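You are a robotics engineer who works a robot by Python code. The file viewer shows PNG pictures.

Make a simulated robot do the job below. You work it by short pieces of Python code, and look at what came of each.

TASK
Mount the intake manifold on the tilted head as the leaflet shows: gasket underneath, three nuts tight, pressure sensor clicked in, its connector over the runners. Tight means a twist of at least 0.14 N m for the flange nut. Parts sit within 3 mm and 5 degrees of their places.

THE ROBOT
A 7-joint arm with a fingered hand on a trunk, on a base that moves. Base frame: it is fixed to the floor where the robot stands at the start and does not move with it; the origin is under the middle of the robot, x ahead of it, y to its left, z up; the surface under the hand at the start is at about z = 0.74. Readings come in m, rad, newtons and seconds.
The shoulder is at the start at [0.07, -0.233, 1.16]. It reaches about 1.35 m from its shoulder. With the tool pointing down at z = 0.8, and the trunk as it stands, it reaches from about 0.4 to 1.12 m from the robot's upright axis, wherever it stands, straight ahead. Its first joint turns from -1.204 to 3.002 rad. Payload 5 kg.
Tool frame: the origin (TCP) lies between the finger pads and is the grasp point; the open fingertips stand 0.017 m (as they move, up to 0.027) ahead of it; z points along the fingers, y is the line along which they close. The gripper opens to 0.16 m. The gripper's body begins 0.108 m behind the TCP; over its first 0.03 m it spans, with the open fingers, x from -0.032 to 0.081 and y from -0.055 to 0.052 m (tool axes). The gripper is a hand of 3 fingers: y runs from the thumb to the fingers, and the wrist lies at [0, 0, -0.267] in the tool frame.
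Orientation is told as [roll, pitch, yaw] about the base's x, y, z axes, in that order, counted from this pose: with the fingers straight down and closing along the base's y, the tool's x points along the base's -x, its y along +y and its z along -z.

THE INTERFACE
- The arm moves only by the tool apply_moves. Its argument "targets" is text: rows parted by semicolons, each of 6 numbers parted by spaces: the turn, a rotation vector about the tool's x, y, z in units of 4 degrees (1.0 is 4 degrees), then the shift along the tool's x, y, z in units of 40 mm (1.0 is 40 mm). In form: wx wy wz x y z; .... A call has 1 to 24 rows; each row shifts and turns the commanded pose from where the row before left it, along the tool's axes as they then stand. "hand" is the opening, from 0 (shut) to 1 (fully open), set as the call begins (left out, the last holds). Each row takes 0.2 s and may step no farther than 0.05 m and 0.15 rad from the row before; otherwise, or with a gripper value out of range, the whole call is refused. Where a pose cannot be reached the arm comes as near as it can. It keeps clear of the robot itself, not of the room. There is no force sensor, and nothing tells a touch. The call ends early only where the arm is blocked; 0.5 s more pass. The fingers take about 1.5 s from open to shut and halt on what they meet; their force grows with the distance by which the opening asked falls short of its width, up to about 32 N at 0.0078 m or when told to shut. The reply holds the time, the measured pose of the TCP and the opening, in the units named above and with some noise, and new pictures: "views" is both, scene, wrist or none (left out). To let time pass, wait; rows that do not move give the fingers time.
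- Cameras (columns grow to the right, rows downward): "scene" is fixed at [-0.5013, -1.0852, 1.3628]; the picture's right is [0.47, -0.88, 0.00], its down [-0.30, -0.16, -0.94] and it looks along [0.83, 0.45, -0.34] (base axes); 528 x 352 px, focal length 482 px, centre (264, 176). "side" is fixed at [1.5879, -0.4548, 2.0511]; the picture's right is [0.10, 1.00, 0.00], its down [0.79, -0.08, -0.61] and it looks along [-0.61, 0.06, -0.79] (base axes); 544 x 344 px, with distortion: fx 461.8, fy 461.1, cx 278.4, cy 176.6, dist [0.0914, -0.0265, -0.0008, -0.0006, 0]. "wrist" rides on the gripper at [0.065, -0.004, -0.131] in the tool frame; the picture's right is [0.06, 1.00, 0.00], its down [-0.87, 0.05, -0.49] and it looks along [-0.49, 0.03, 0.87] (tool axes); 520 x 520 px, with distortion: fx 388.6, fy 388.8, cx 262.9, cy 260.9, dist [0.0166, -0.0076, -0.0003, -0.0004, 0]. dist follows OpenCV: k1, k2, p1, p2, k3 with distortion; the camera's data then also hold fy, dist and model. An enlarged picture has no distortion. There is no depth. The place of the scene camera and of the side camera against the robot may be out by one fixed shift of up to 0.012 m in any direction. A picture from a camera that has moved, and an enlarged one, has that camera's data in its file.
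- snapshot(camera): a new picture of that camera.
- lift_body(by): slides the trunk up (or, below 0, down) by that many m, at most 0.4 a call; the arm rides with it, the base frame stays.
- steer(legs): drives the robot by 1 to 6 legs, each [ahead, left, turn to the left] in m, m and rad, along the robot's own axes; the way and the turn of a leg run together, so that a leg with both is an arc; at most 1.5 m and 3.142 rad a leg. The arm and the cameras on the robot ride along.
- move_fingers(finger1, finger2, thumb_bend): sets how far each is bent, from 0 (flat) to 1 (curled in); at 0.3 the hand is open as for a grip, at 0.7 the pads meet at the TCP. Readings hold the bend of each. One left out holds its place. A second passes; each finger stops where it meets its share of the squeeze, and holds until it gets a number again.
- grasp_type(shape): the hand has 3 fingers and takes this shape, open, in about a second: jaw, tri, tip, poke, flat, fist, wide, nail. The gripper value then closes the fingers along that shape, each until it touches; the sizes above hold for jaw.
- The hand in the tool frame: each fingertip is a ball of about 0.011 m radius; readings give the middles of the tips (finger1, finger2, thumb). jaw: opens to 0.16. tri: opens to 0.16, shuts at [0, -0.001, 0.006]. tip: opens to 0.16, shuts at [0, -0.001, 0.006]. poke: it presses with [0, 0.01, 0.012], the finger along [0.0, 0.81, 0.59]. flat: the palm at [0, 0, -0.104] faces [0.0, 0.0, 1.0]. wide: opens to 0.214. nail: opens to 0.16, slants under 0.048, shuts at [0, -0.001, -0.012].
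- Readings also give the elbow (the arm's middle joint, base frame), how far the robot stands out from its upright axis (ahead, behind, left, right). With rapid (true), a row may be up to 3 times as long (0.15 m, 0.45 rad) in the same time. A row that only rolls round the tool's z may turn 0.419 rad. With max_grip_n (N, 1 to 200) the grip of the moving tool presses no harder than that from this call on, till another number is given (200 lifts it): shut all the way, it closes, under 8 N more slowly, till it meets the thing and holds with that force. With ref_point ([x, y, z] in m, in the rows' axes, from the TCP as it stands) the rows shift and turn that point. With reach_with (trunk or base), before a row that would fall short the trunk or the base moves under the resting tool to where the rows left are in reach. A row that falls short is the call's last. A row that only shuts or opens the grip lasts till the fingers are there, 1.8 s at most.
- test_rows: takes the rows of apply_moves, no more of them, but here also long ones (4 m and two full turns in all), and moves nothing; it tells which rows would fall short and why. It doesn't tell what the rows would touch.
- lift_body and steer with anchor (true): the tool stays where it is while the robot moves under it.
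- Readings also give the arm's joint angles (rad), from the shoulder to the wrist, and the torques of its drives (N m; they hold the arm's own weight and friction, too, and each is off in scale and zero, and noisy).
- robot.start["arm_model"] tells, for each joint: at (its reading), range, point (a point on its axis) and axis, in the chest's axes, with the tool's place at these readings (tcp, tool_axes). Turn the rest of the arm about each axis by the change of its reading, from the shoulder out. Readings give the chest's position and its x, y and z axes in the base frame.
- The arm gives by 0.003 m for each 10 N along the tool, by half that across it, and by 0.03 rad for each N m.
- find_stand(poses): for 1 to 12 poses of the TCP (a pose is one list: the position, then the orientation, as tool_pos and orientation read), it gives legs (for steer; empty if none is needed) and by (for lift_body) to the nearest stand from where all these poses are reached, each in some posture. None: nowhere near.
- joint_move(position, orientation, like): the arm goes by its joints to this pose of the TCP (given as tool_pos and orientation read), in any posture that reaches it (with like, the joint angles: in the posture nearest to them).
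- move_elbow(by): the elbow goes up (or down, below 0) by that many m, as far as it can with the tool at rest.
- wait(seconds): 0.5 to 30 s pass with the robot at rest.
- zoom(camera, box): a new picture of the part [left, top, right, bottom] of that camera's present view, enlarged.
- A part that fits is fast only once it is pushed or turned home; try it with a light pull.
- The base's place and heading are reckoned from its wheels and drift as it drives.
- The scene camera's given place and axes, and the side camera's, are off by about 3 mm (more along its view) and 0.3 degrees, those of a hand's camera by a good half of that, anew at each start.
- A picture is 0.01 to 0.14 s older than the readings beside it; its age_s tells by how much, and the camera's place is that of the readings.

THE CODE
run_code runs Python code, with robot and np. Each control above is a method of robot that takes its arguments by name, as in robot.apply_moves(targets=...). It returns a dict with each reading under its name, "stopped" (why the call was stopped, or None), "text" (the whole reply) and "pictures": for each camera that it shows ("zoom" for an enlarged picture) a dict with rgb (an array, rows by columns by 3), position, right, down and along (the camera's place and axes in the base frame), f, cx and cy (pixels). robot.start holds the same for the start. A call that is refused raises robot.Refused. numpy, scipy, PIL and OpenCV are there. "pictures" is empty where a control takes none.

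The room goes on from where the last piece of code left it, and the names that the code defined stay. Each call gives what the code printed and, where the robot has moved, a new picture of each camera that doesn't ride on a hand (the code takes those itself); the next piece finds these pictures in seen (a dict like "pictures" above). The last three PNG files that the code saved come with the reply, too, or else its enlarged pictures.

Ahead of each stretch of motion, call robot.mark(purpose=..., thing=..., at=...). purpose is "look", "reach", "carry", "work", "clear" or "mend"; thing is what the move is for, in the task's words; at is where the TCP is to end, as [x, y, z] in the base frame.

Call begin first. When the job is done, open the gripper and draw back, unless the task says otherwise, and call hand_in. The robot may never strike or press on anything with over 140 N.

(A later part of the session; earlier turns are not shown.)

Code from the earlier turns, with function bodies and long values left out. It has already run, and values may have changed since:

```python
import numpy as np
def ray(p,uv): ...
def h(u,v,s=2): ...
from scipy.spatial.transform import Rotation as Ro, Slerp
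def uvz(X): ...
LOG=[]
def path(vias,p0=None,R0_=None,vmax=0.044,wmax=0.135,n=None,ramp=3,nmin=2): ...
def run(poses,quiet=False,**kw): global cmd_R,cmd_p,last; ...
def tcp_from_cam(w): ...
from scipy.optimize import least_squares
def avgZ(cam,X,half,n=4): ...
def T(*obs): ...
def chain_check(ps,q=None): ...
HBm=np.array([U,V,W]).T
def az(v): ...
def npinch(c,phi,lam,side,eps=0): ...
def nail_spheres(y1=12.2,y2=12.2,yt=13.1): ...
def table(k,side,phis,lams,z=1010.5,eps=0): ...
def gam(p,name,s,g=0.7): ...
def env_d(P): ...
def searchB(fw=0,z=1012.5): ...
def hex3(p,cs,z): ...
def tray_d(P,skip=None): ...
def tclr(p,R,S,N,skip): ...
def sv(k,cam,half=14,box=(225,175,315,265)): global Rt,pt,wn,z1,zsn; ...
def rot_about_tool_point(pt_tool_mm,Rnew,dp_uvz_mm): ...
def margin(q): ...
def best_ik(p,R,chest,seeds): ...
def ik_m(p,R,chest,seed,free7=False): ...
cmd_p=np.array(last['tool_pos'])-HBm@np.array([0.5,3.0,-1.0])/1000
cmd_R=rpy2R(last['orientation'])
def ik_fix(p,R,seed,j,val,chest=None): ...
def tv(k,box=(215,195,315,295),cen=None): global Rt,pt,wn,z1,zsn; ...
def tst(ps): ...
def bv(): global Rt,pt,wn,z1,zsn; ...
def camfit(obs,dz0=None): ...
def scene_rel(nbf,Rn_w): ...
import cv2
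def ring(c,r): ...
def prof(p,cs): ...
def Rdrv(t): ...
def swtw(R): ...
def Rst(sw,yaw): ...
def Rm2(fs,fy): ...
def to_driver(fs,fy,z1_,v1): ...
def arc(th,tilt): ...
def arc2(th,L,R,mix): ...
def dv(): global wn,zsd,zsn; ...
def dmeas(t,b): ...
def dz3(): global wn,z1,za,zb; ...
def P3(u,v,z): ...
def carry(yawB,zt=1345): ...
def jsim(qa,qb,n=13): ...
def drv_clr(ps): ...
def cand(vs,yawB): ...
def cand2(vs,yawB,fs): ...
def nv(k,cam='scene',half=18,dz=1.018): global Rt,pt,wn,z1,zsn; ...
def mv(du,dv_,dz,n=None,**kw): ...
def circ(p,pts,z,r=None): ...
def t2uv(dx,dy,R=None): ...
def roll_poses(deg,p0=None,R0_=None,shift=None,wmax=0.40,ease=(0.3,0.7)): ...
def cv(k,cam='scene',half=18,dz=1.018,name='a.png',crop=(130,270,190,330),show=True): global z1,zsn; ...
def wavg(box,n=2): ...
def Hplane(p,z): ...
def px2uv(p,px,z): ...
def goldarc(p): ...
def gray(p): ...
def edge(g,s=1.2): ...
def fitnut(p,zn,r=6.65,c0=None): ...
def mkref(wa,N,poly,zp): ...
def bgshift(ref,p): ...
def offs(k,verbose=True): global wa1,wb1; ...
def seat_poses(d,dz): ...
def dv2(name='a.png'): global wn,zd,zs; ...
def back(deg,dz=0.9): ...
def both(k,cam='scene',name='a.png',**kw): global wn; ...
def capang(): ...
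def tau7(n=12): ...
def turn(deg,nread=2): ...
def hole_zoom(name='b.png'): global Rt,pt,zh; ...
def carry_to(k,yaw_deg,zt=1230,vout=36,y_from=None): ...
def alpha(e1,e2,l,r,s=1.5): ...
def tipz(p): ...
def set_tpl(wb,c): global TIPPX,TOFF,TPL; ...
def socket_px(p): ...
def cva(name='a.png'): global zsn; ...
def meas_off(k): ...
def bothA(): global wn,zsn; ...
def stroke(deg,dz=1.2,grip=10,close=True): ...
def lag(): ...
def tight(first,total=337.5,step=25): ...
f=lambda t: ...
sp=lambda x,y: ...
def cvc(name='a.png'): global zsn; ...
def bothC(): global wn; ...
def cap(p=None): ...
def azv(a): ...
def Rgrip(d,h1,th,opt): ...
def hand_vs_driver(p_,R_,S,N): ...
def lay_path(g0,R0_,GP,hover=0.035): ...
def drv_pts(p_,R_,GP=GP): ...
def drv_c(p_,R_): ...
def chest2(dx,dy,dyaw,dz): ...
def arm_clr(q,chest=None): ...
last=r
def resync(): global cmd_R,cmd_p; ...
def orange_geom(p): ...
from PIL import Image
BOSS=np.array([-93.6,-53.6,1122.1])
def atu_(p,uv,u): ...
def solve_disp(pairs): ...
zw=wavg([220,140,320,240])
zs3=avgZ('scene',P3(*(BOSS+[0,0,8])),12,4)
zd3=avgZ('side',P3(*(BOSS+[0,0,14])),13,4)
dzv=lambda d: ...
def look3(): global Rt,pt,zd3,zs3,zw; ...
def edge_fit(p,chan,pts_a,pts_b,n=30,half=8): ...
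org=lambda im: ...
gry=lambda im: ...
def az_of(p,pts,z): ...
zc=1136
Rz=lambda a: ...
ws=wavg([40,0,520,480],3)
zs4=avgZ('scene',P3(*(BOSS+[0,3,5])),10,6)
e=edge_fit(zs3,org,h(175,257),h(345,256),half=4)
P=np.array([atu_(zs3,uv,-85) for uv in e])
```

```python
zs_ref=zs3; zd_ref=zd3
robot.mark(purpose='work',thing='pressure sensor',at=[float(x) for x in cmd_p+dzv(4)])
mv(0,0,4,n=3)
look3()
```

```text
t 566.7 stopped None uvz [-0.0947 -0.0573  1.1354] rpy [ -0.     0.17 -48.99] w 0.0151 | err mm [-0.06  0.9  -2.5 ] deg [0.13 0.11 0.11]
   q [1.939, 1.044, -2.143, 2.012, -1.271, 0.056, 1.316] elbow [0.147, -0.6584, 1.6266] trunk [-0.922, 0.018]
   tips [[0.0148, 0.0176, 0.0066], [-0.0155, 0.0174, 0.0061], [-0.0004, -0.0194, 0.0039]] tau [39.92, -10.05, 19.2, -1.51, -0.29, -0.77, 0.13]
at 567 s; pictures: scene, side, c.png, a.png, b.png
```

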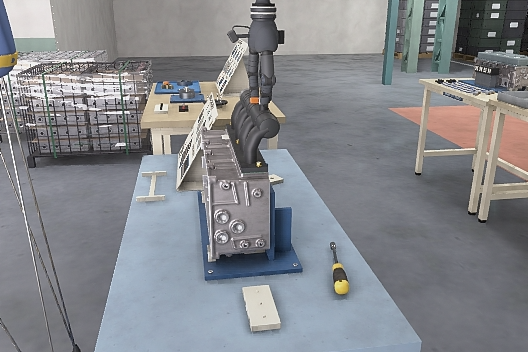

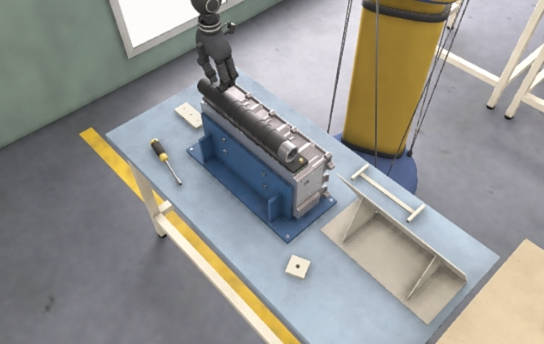

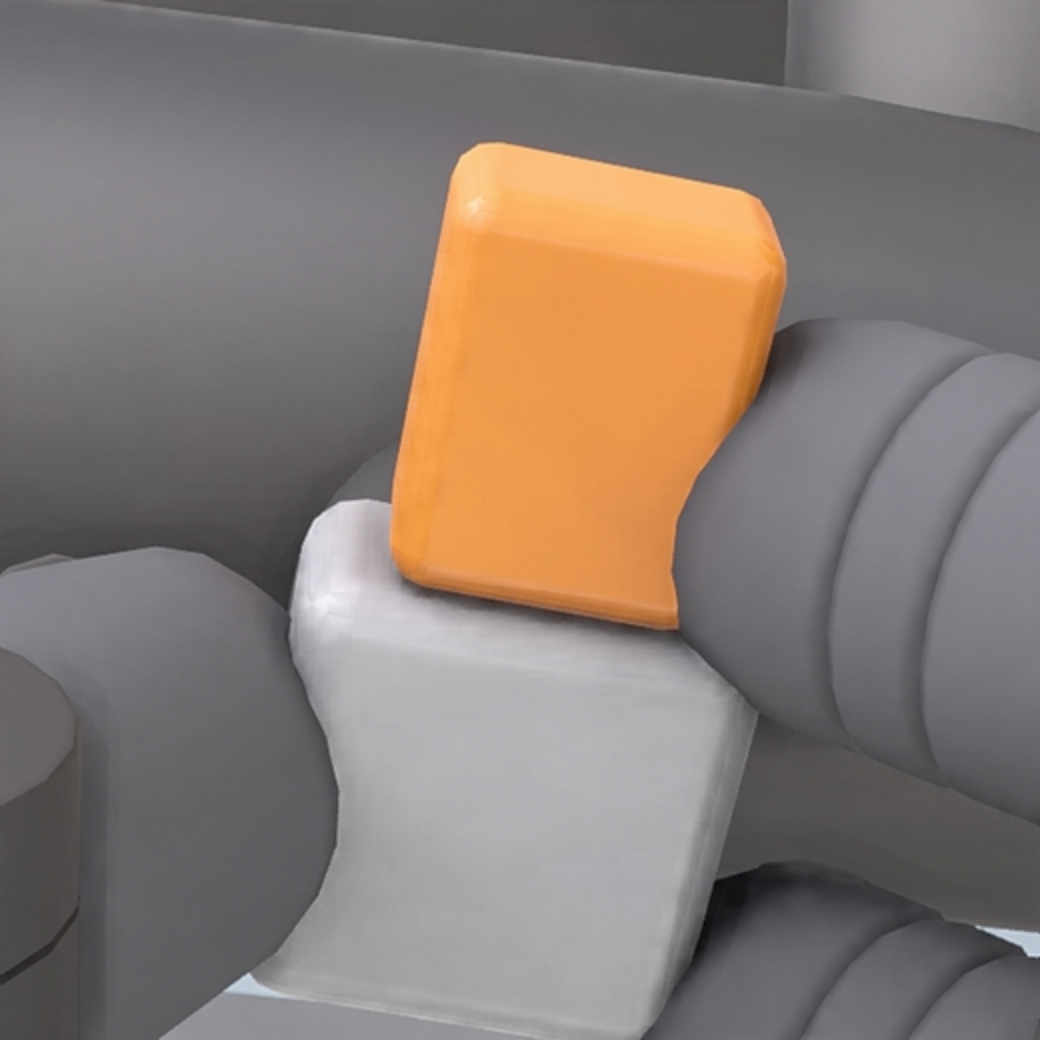

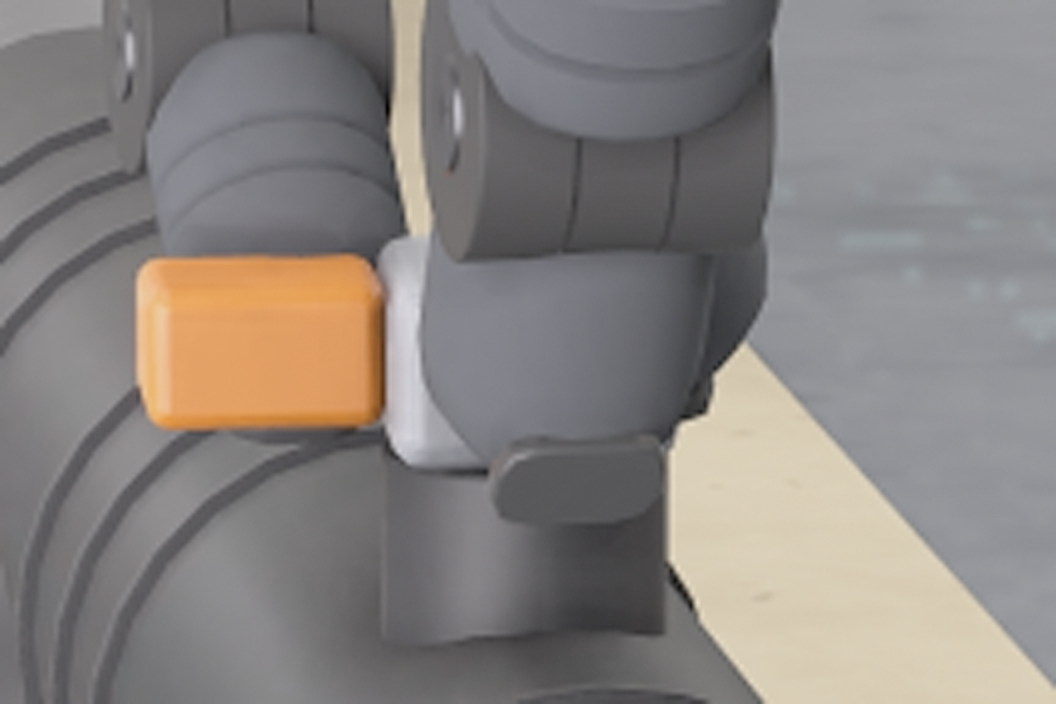

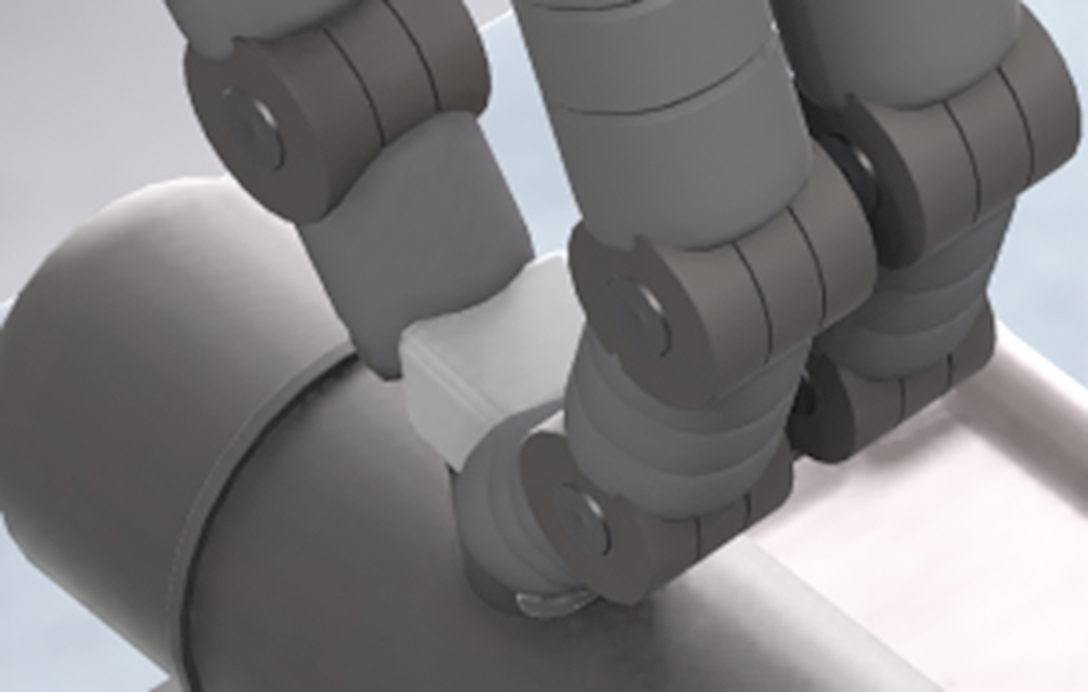

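```python
zwa=wavg([230,140,330,240],4); gam(zwa,'a.png',2,0.9)
zwb=wavg([215,195,315,295],4); gam(zwb,'b.png',2,1.2)
zdd=avgZ('side',P3(*(BOSS+[-5,-8,12])),8,8); gam(zdd,'c.png',2,0.9)
```

```text
at 567 s; pictures: a.png, b.png, c.png
```

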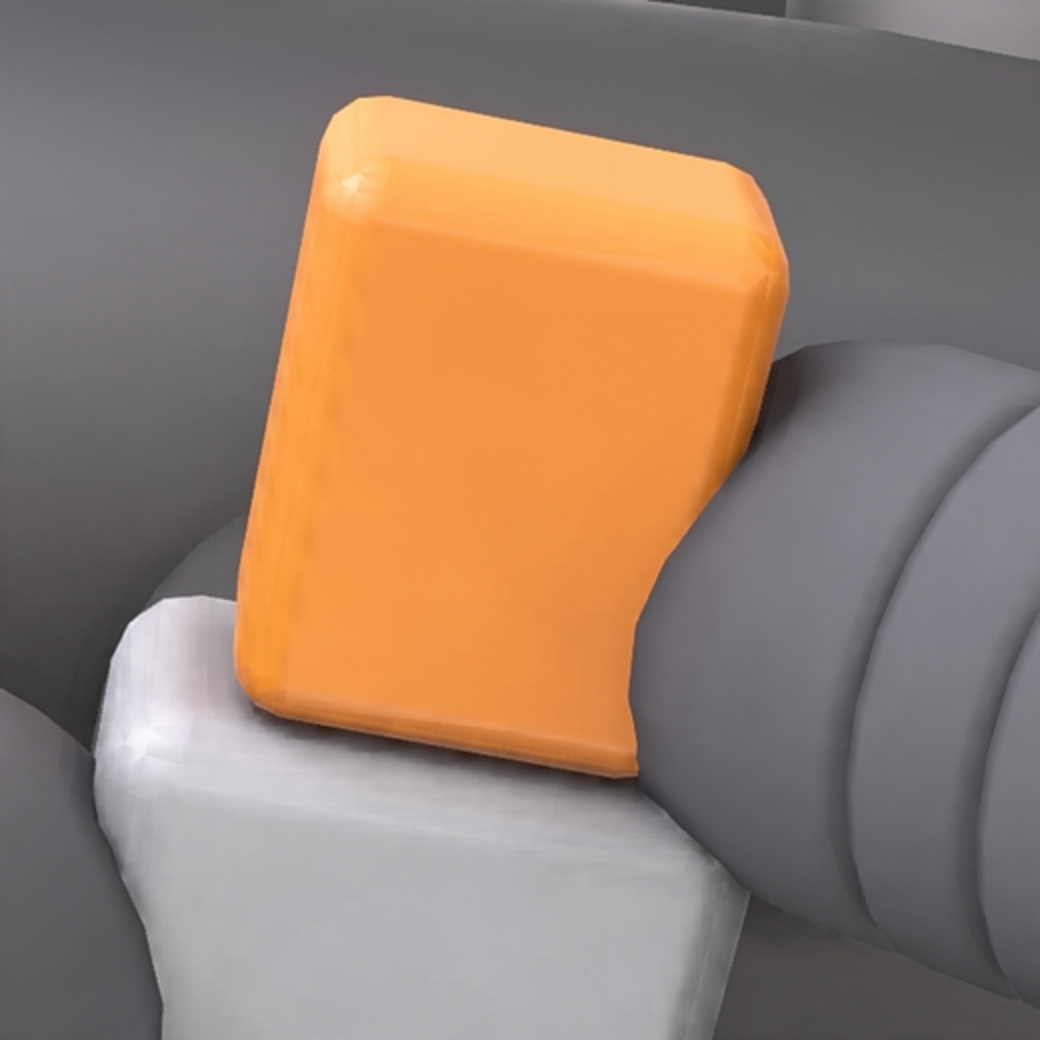

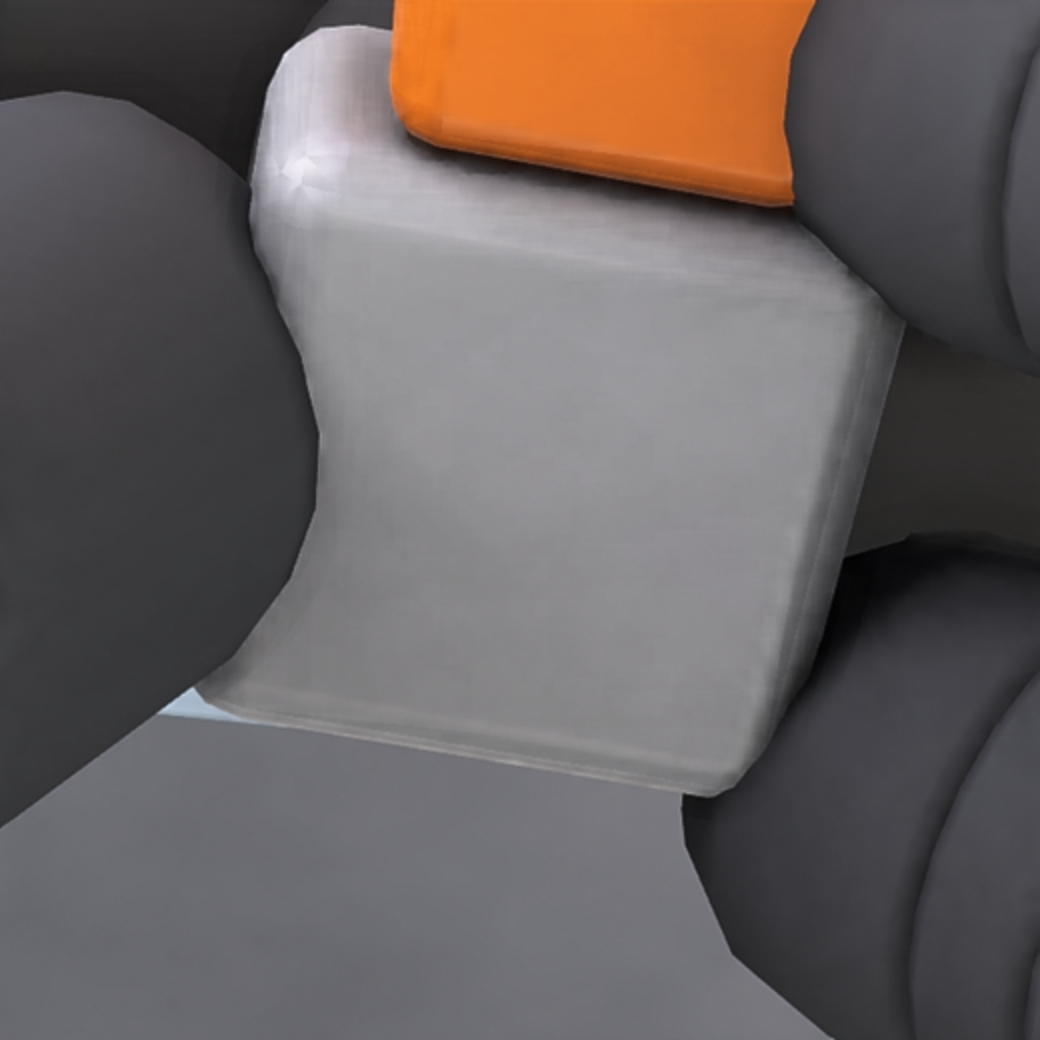

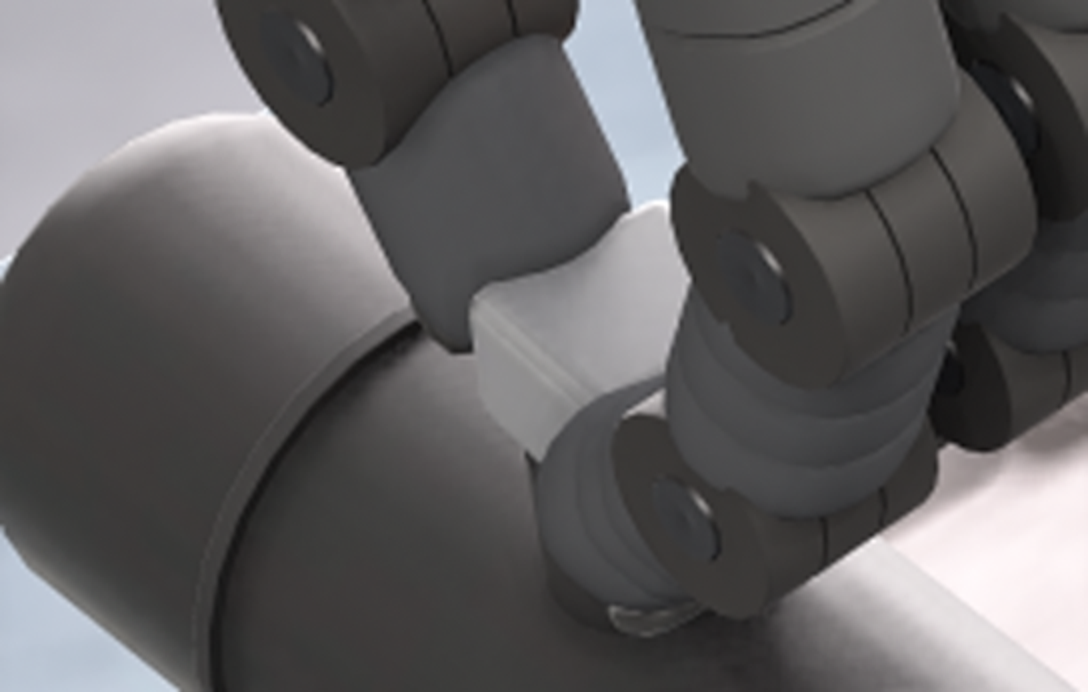

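```python
wsf=wavg([40,0,520,480],3)
Rc=tcp_from_cam(wsf)[1]
def nrm(p,pts,wr=True):
    Dd=np.array([ray(p,uv) for uv in pts]); Dd/=np.linalg.norm(Dd,axis=1)[:,None]
    if wr: Dd=Dd@tcp_from_cam(p)[1]@Rc.T
    u_,s_,vt=np.linalg.svd(Dd); n=HBm.T@vt[2]; return n,s_[2]/s_[1]/np.sqrt(len(pts))
Ls={'c_left':(nrm(zwa,edge_fit(zwa,org,h(313,190),h(246,530),half=4)),1),
'c_front':(nrm(zwa,edge_fit(zwa,org,h(400,98),h(715,160),half=4)),0),
'c_rear':(nrm(zwa,edge_fit(zwa,org,h(300,722),h(600,775),half=3)),0),
'b_right':(nrm(zwb,edge_fit(zwb,gry,h(899,345),h(833,605),half=3)),1),
'b_rear':(nrm(zwb,edge_fit(zwb,gry,h(290,727),h(670,791),half=2.5)),0),
's_bot':(nrm(zs3,edge_fit(zs3,org,h(175,429),h(355,429),half=4),False),1),
's_top':(nrm(zs3,edge_fit(zs3,org,h(175,257),h(345,256),half=4),False),1),
's_vert':(nrm(zs3,edge_fit(zs3,org,h(138,285),h(138,375),half=4),False),2)}
ref={'flange':nrm(wsf,edge_fit(wsf,gry,h(115,15),h(1020,141),half=5,n=60)),'plenum':nrm(zw,edge_fit(zw,gry,h(130,3),h(760,85),half=5))}
for k,(n,e) in ref.items(): print(k,np.round(n,3),'az',np.degrees(np.arctan(-n[0]/n[1])).round(2),np.degrees(e).round(3))
for k,((n,e),ax) in Ls.items(): print(k,np.round(n,3),np.degrees(e).round(3), 'az if level',(np.degrees(np.arctan(-n[0]/n[1])) if ax==0 else np.degrees(np.arctan(n[1]/n[0]))).round(2))
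def f(r):
    R=Ro.from_rotvec(np.radians(r)).as_matrix(); return [np.degrees(n@R[:,ax])/np.hypot(np.degrees(e),0.1 if k[0]!='s' else 0.4) for k,((n,e),ax) in Ls.items()]
s=least_squares(f,[0,0,-4.]); print(s.x,np.round(s.fun,2),np.sqrt(np.diag(np.linalg.inv(s.jac.T@s.jac))))
```

```text
flange [-0.01   1.     0.018] az 0.57 0.089
plenum [ 0.004 -0.98   0.198] az 0.21 0.085
c_left [-0.997  0.067 -0.042] 0.023 az if level -3.85
c_front [-0.061 -0.973  0.223] 0.013 az if level -3.59
c_rear [ 0.047  0.929 -0.368] 0.29 az if level -2.89
b_right [-0.98   0.063 -0.19 ] 0.018 az if level -3.67
b_rear [ 0.054  0.865 -0.499] 0.016 az if level -3.55
s_bot [ 0.199 -0.017  0.98 ] 0.157 az if level -4.86
s_top [ 0.188 -0.011  0.982] 0.157 az if level -3.46
s_vert [-0.126 -0.992 -0.004] 0.043 az if level 82.74
[ 0.1056  0.4324 -3.7279] [ 1.16  0.33 -2.01 -0.77  0.63 -0.32  0.33 -0.38] [0.2353 0.2422 0.0727]
at 567 s; pictures: 2568_zoom.png, 2569_zoom.png, 2570_zoom.png
```

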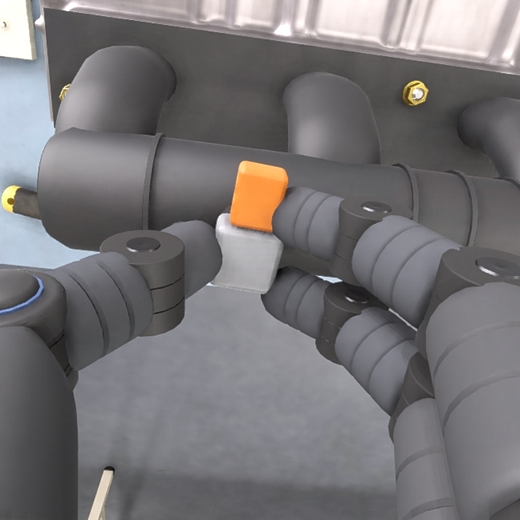

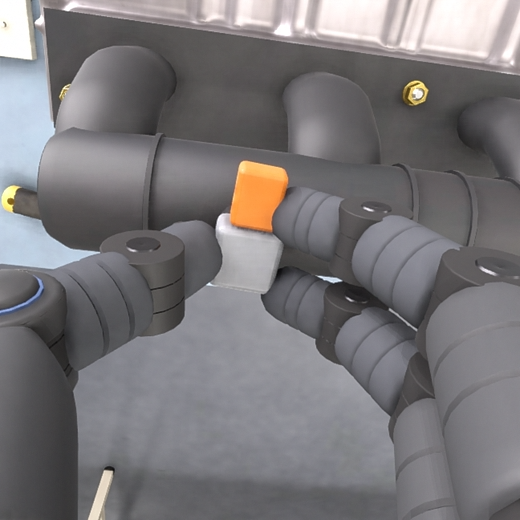

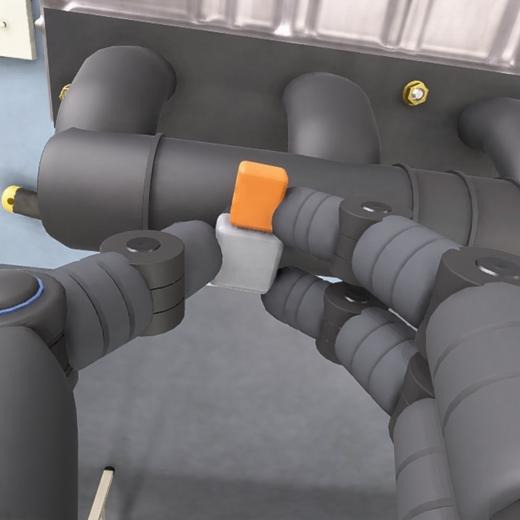

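```python
robot.mark(purpose='work',thing='pressure sensor',at=[float(x) for x in cmd_p+dzv(3)])
mv(0,0,3,n=3)
look3()
d=np.abs(np.asarray(zs3['rgb'],float)-np.asarray(zs_ref['rgb'],float)).mean(2)
for nm,z_ in (('ref',zs_ref),('now',zs3)):
    print(nm,edge_fit(z_,org,h(175,429),h(355,429),half=6)[:,1].mean(),edge_fit(z_,org,h(138,285),h(138,375),half=6)[:,0].mean())
```

```text
t 567.5 stopped None uvz [-0.0935 -0.0581  1.1392] rpy [ -0.06   0.   -48.87] w 0.0146 | err mm [ 1.12  0.13 -1.7 ] deg [-0.04  0.04  0.23]
   q [1.943, 1.044, -2.142, 2.011, -1.276, 0.059, 1.314] elbow [0.1472, -0.6585, 1.6257] trunk [-0.922, 0.018]
   tips [[0.0152, 0.0181, 0.0069], [-0.0155, 0.0174, 0.0061], [0.0008, -0.0189, 0.0042]] tau [41.89, -11.11, 19.65, -2.06, -0.09, -1.07, 0.05]
ref 214.32288161623848 66.79801639806387
now 213.5036169577924 66.89897087025969
at 567 s; pictures: scene, side, c.png, a.png, b.png
```

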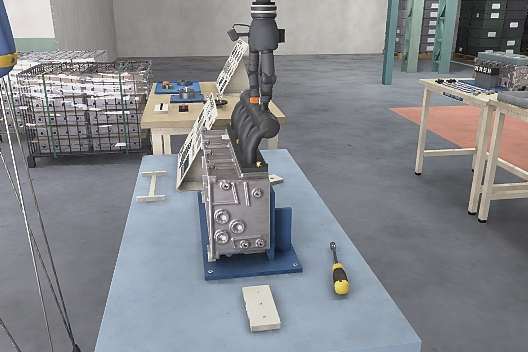

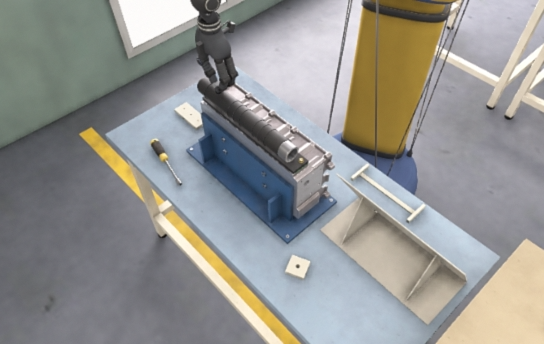

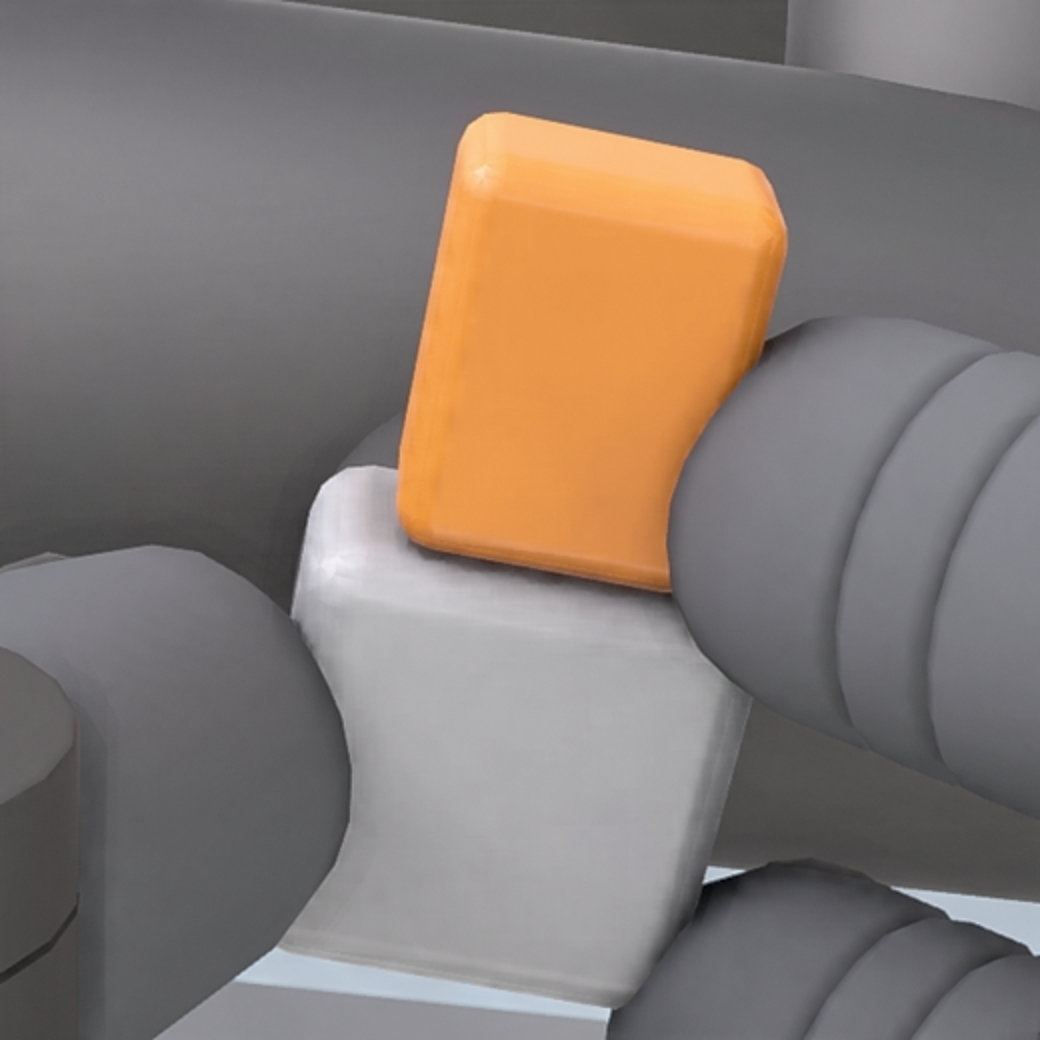

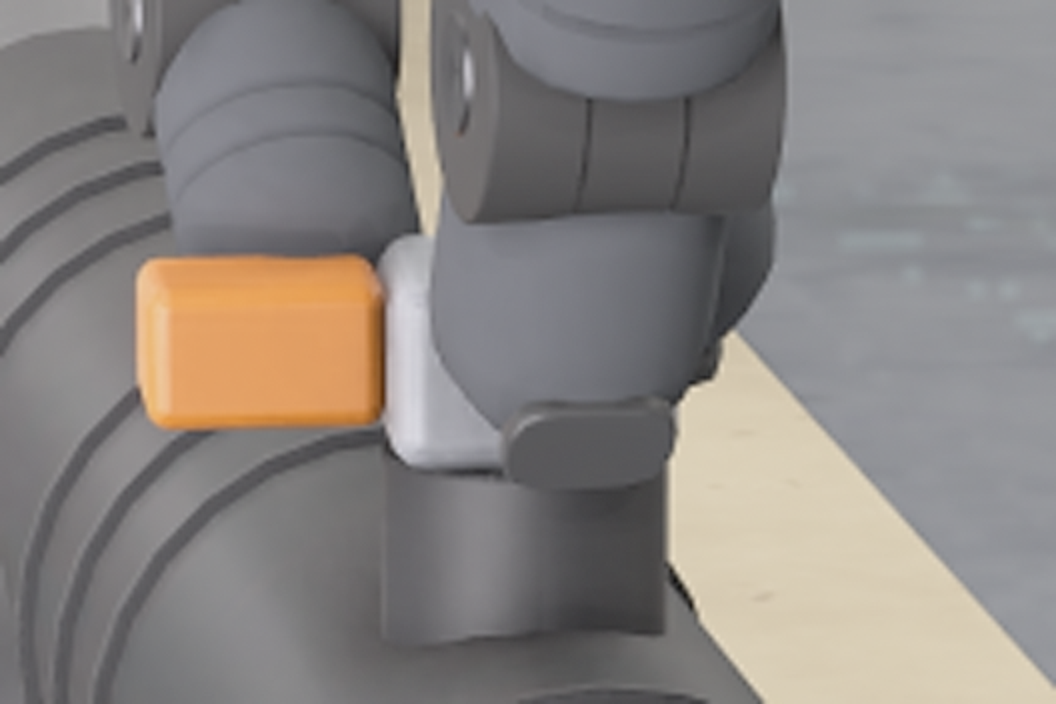

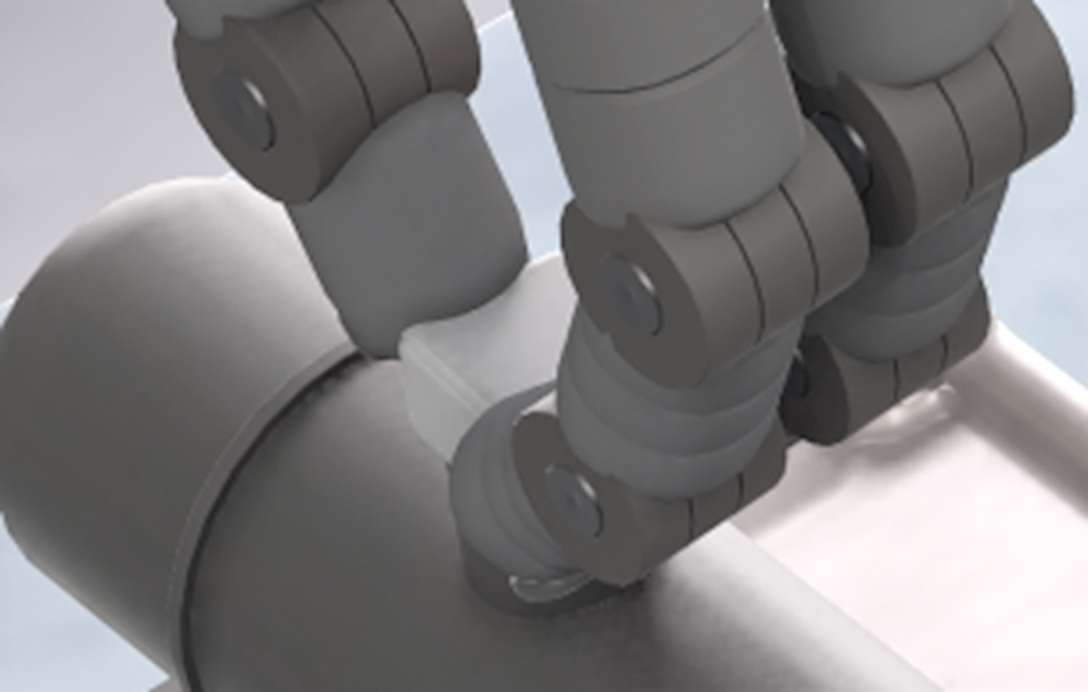

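```python
c=uvz(cmd_p)*1000
ps=[(cmd_p,cmd_R),(cmd_p+dzv(2),cmd_R)]+path([(P3(c[0],c[1]+3,c[2]+50),cmd_R),(P3(c[0]+40,c[1]+50,c[2]+140),cmd_R)],p0=cmd_p+dzv(2),n=8,ramp=3)
print(tst(ps)); print(np.round(chain_check(ps)[-1],2))
if tst(ps).startswith('every'):
    robot.mark(purpose='clear',thing='pressure sensor',at=[float(x) for x in ps[-1][0]])
    run(ps,hand=1.0)
    ws=robot.snapshot(camera='wrist')['pictures']['wrist']; gam(ws,'c.png',2,0.9)
    zs5=avgZ('scene',P3(*(BOSS+[0,5,4])),10,6); gam(zs5,'a.png',2,0.8)
    zd5=avgZ('side',P3(*(BOSS+[0,5,8])),11,6); gam(zd5,'b.png',2,0.8)
```

```text
every row is in reach
[ 2.12  1.   -2.04  2.13 -1.42  0.24  1.47  0.  ]
t 571.6 stopped None uvz [-0.0562 -0.0079  1.2827] rpy [ -0.06  -0.11 -48.87] w 0.1599 | err mm [-1.57  0.27  1.8 ] deg [-0.12 -0.03  0.23]
   q [2.239, 0.967, -2.185, 2.14, -1.342, 0.276, 1.482] elbow [0.1462, -0.6317, 1.7235] trunk [-0.922, 0.018]
   tips [[0.015, 0.0911, 0.0058], [-0.0152, 0.0906, 0.0076], [0.0, -0.092, 0.0049]] tau [35.51, -17.59, 18.34, -5.11, 0.44, -0.08, 0.12]
at 572 s; pictures: scene, side, c.png, a.png, b.png
```

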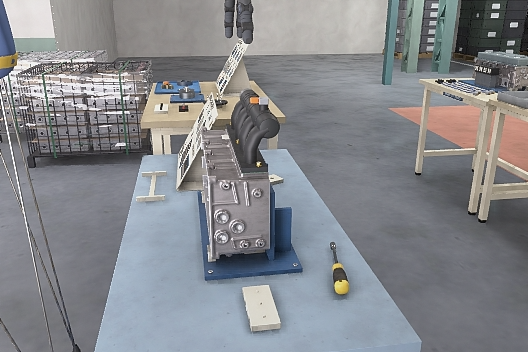

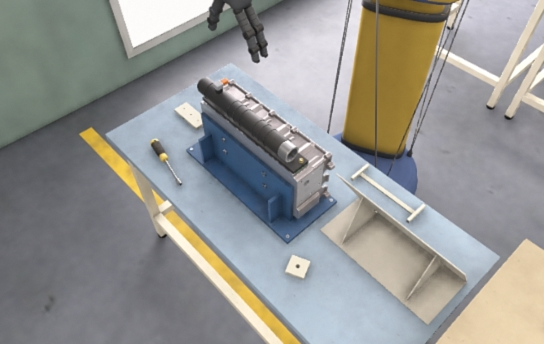

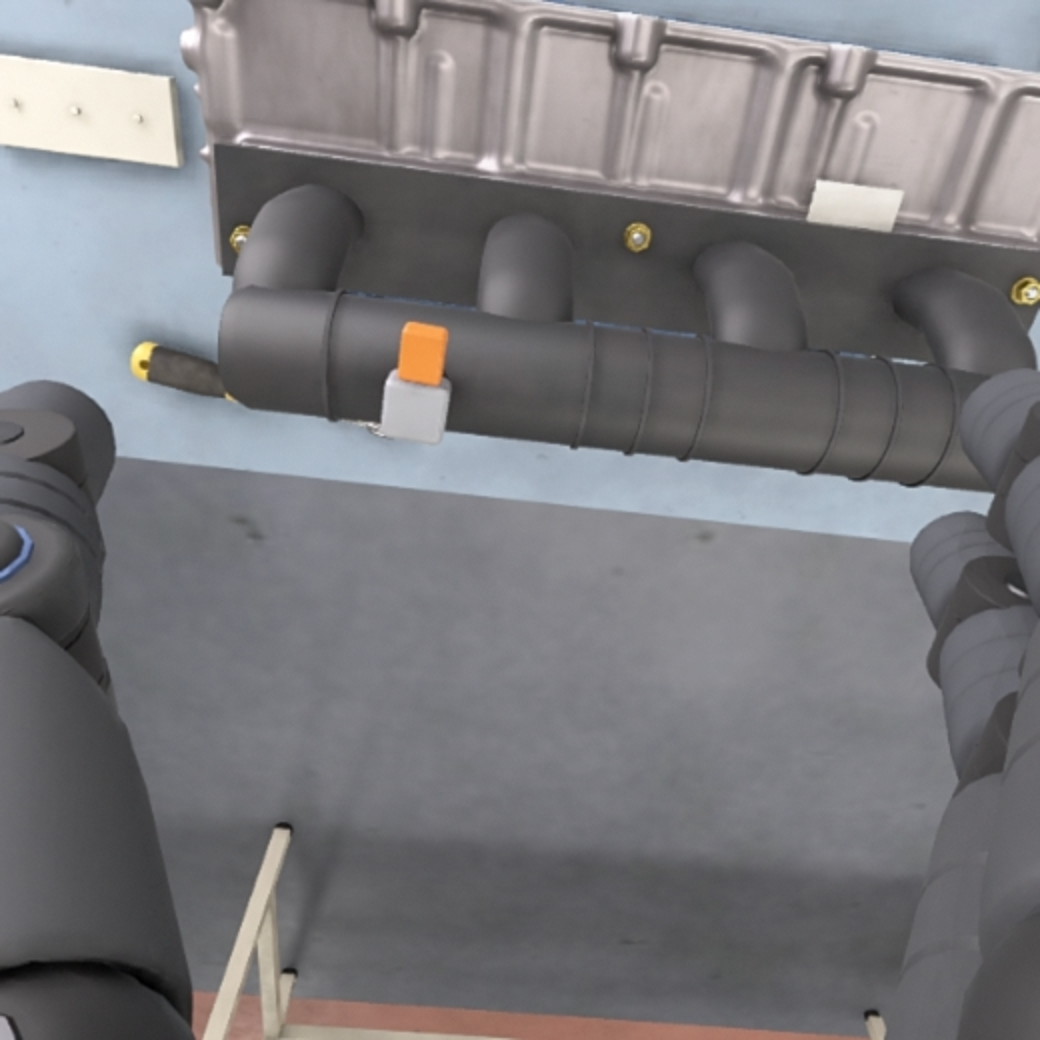

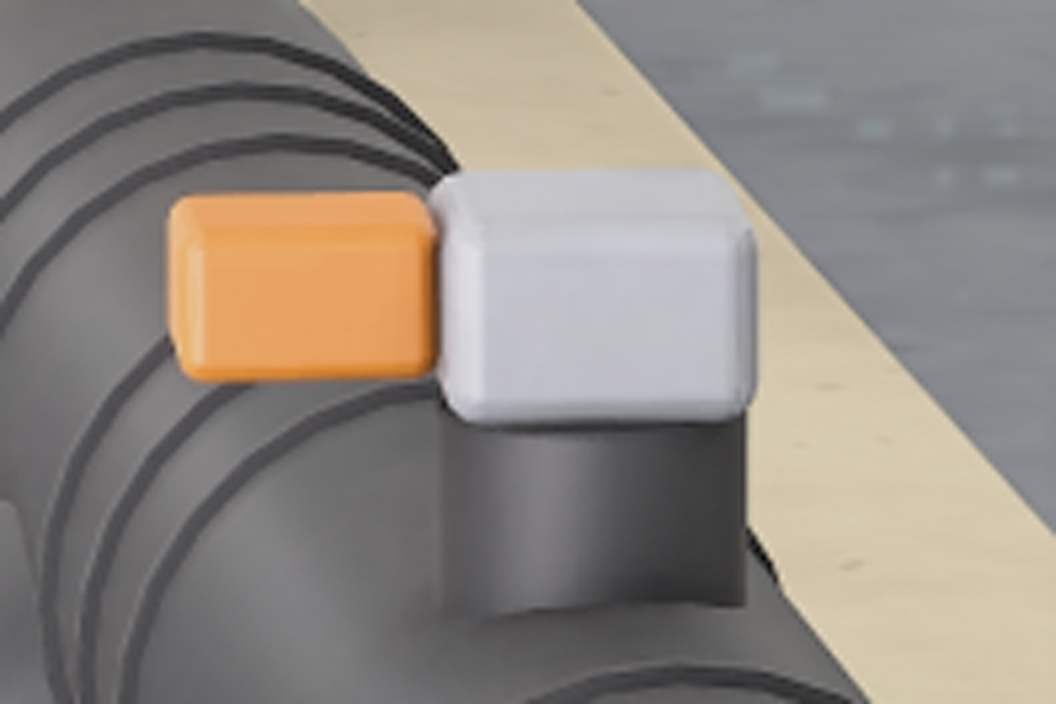

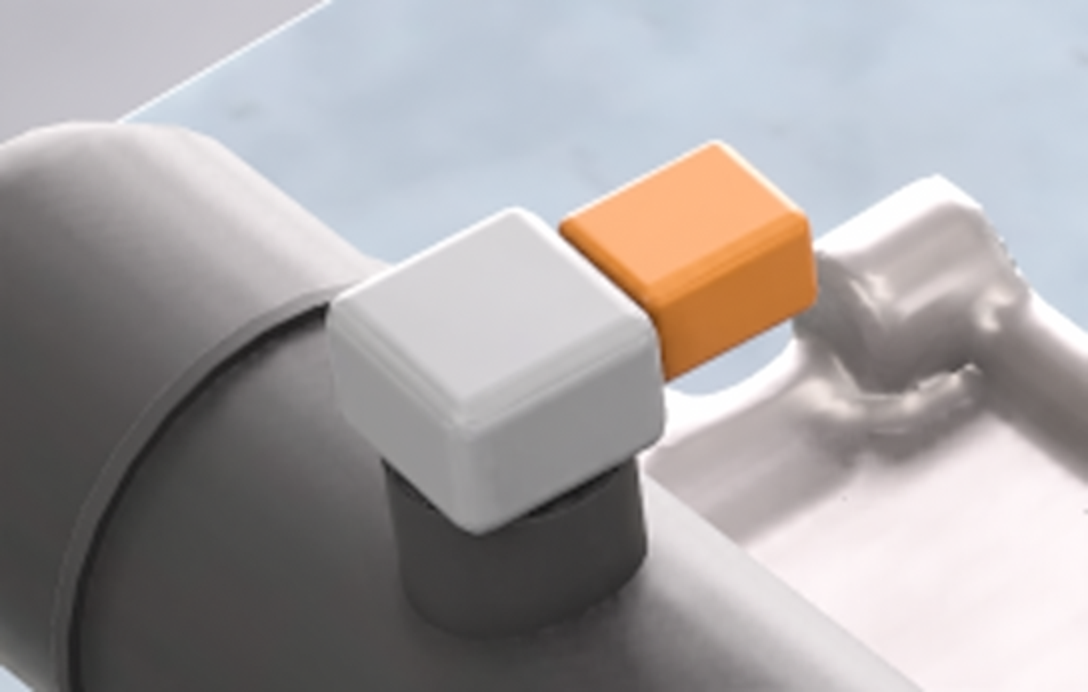

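```python
zf=wavg([165,145,255,235],4); gam(zf,'a.png',2,0.9)
ims=[]
for nm,X in (('A',(205.7,0.3,1003)),('B',(-0.2,0.5,1003)),('C',(-197.1,-26.5,1003))):
    row=[]
    for cam,hf in (('wrist',20),('scene',10),('side',10)):
        Xp=np.array(X,float)-(np.array([0.7,4.8,1.8]) if cam=='wrist' else 0)
        z_=avgZ(cam,P3(*Xp),hf,2); im=(255*(np.asarray(z_['rgb'],float)/255)**0.75).astype(np.uint8)
        row.append(cv2.resize(im,(int(im.shape[1]*330/im.shape[0]),330)))
    ims.append(np.hstack(row))
Image.fromarray(np.vstack(ims)).save('b.png')
zg=avgZ('scene',P3(-205,-15,992),22,3); gam(zg,'c.png',2,0.8)
```

```text
at 572 s; pictures: a.png, b.png, c.png
```

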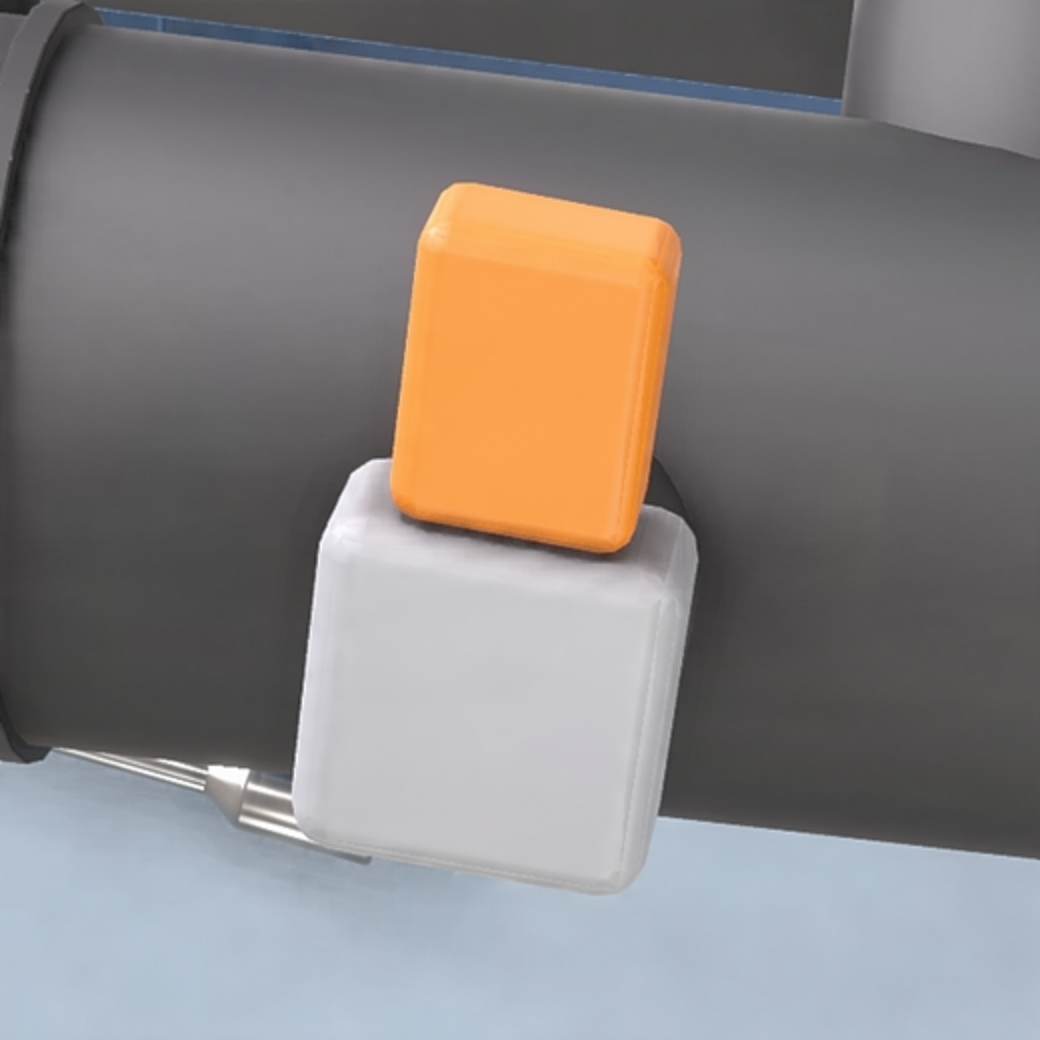

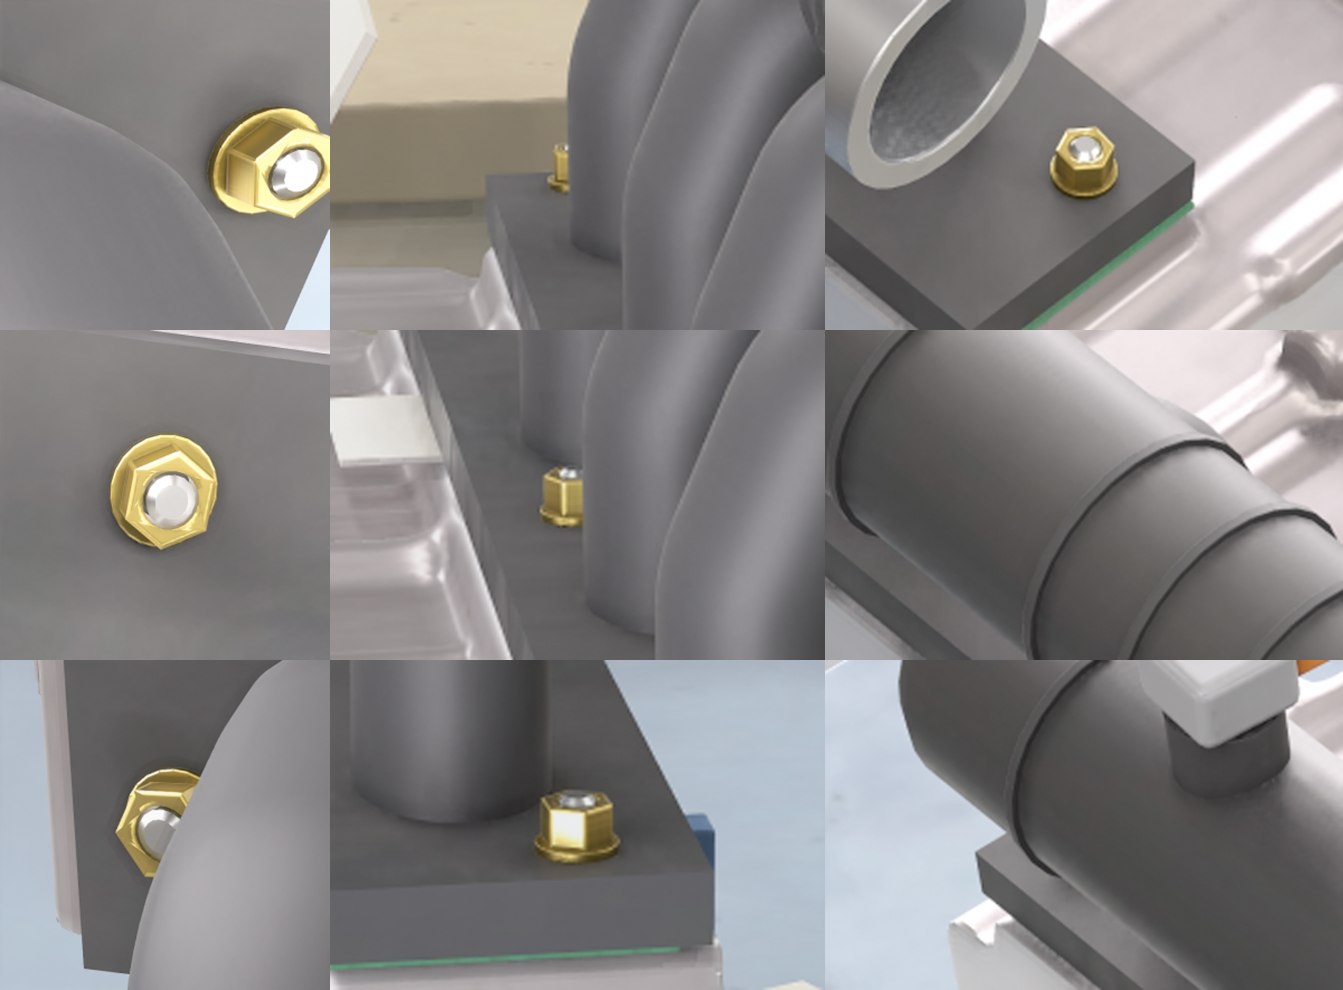

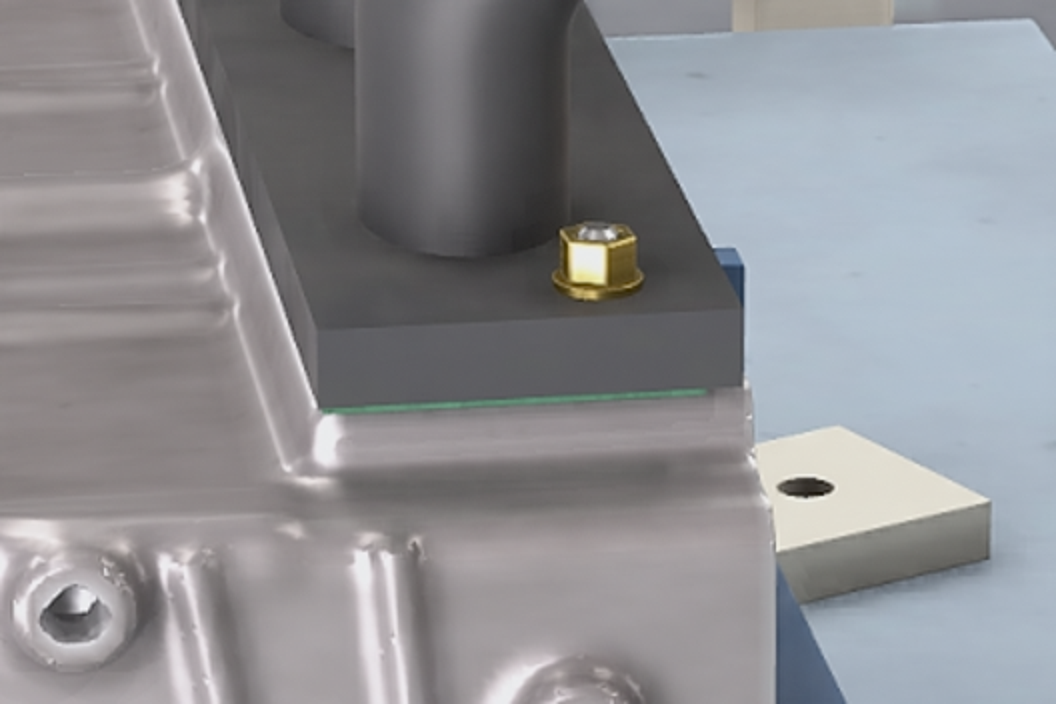

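```python
for nm,ch,a,b,z_ in (('conn left',org,(417,260),(394,470),1133),('conn front',org,(485,185),(650,216),1122),('conn right',org,(677,290),(650,470),1122),('body left',gry,(317,570),(295,760),1135),('body right',gry,(694,580),(662,800),1120),('plenum front',gry,(130,29),(820,114),1096),('plenum rear',gry,(680,818),(1030,858),1075)):
    print(nm,az_of(zf,edge_fit(zf,ch,h(*a),h(*b),half=3),z_))
# gap: body's underside against boss top, and lateral offset
print('body centre',T((zs5,h(598,198)),(zd5,h(492,312))))
e=edge_fit(zs5,gry,h(500,421),h(700,419),half=3); P=np.array([atu_(zs5,uv,BOSS[0]-10.3) for uv in e]); print('underside z',P[:,2].mean(),'boss top',1122.2)
```

```text
conn left (np.float64(-2.91), array([-100.1,  -35.8, 1133. ]), np.float64(0.06))
conn front (np.float64(-3.62), array([ -91.5,  -27. , 1122. ]), np.float64(0.008))
conn right (np.float64(-2.81), array([ -84.4,  -38.2, 1122. ]), np.float64(0.022))
body left (np.float64(-3.69), array([-105.2,  -56.1, 1135. ]), np.float64(0.011))
body right (np.float64(-3.68), array([ -81.9,  -60.6, 1120. ]), np.float64(0.01))
plenum front (np.float64(0.41), array([-100.8,  -26.2, 1096. ]), np.float64(0.009))
plenum rear (np.float64(0.39), array([ -69.1,  -89.3, 1075. ]), np.float64(0.012))
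body centre (array([ -93.3,  -54.1, 1137.7]), [array([0.9, 0.4]), array([0.1, 0. ])])
underside z 1122.8900784889004 boss top 1122.2
at 572 s; pictures: none, as the robot has not moved
```

```python
s0=robot.start['pictures']
a=robot.snapshot(camera='scene')['pictures']['scene']; b=robot.snapshot(camera='side')['pictures']['side']
def up(im): return cv2.resize(np.asarray(im,np.uint8),None,fx=1.5,fy=1.5,interpolation=cv2.INTER_CUBIC)
Image.fromarray(np.hstack([up(s0['scene']['rgb']),up(a['rgb'])])).save('a.png')
Image.fromarray(np.hstack([up(s0['side']['rgb']),up(b['rgb'])])).save('b.png')
```

```text
at 572 s; pictures: a.png, b.png
```

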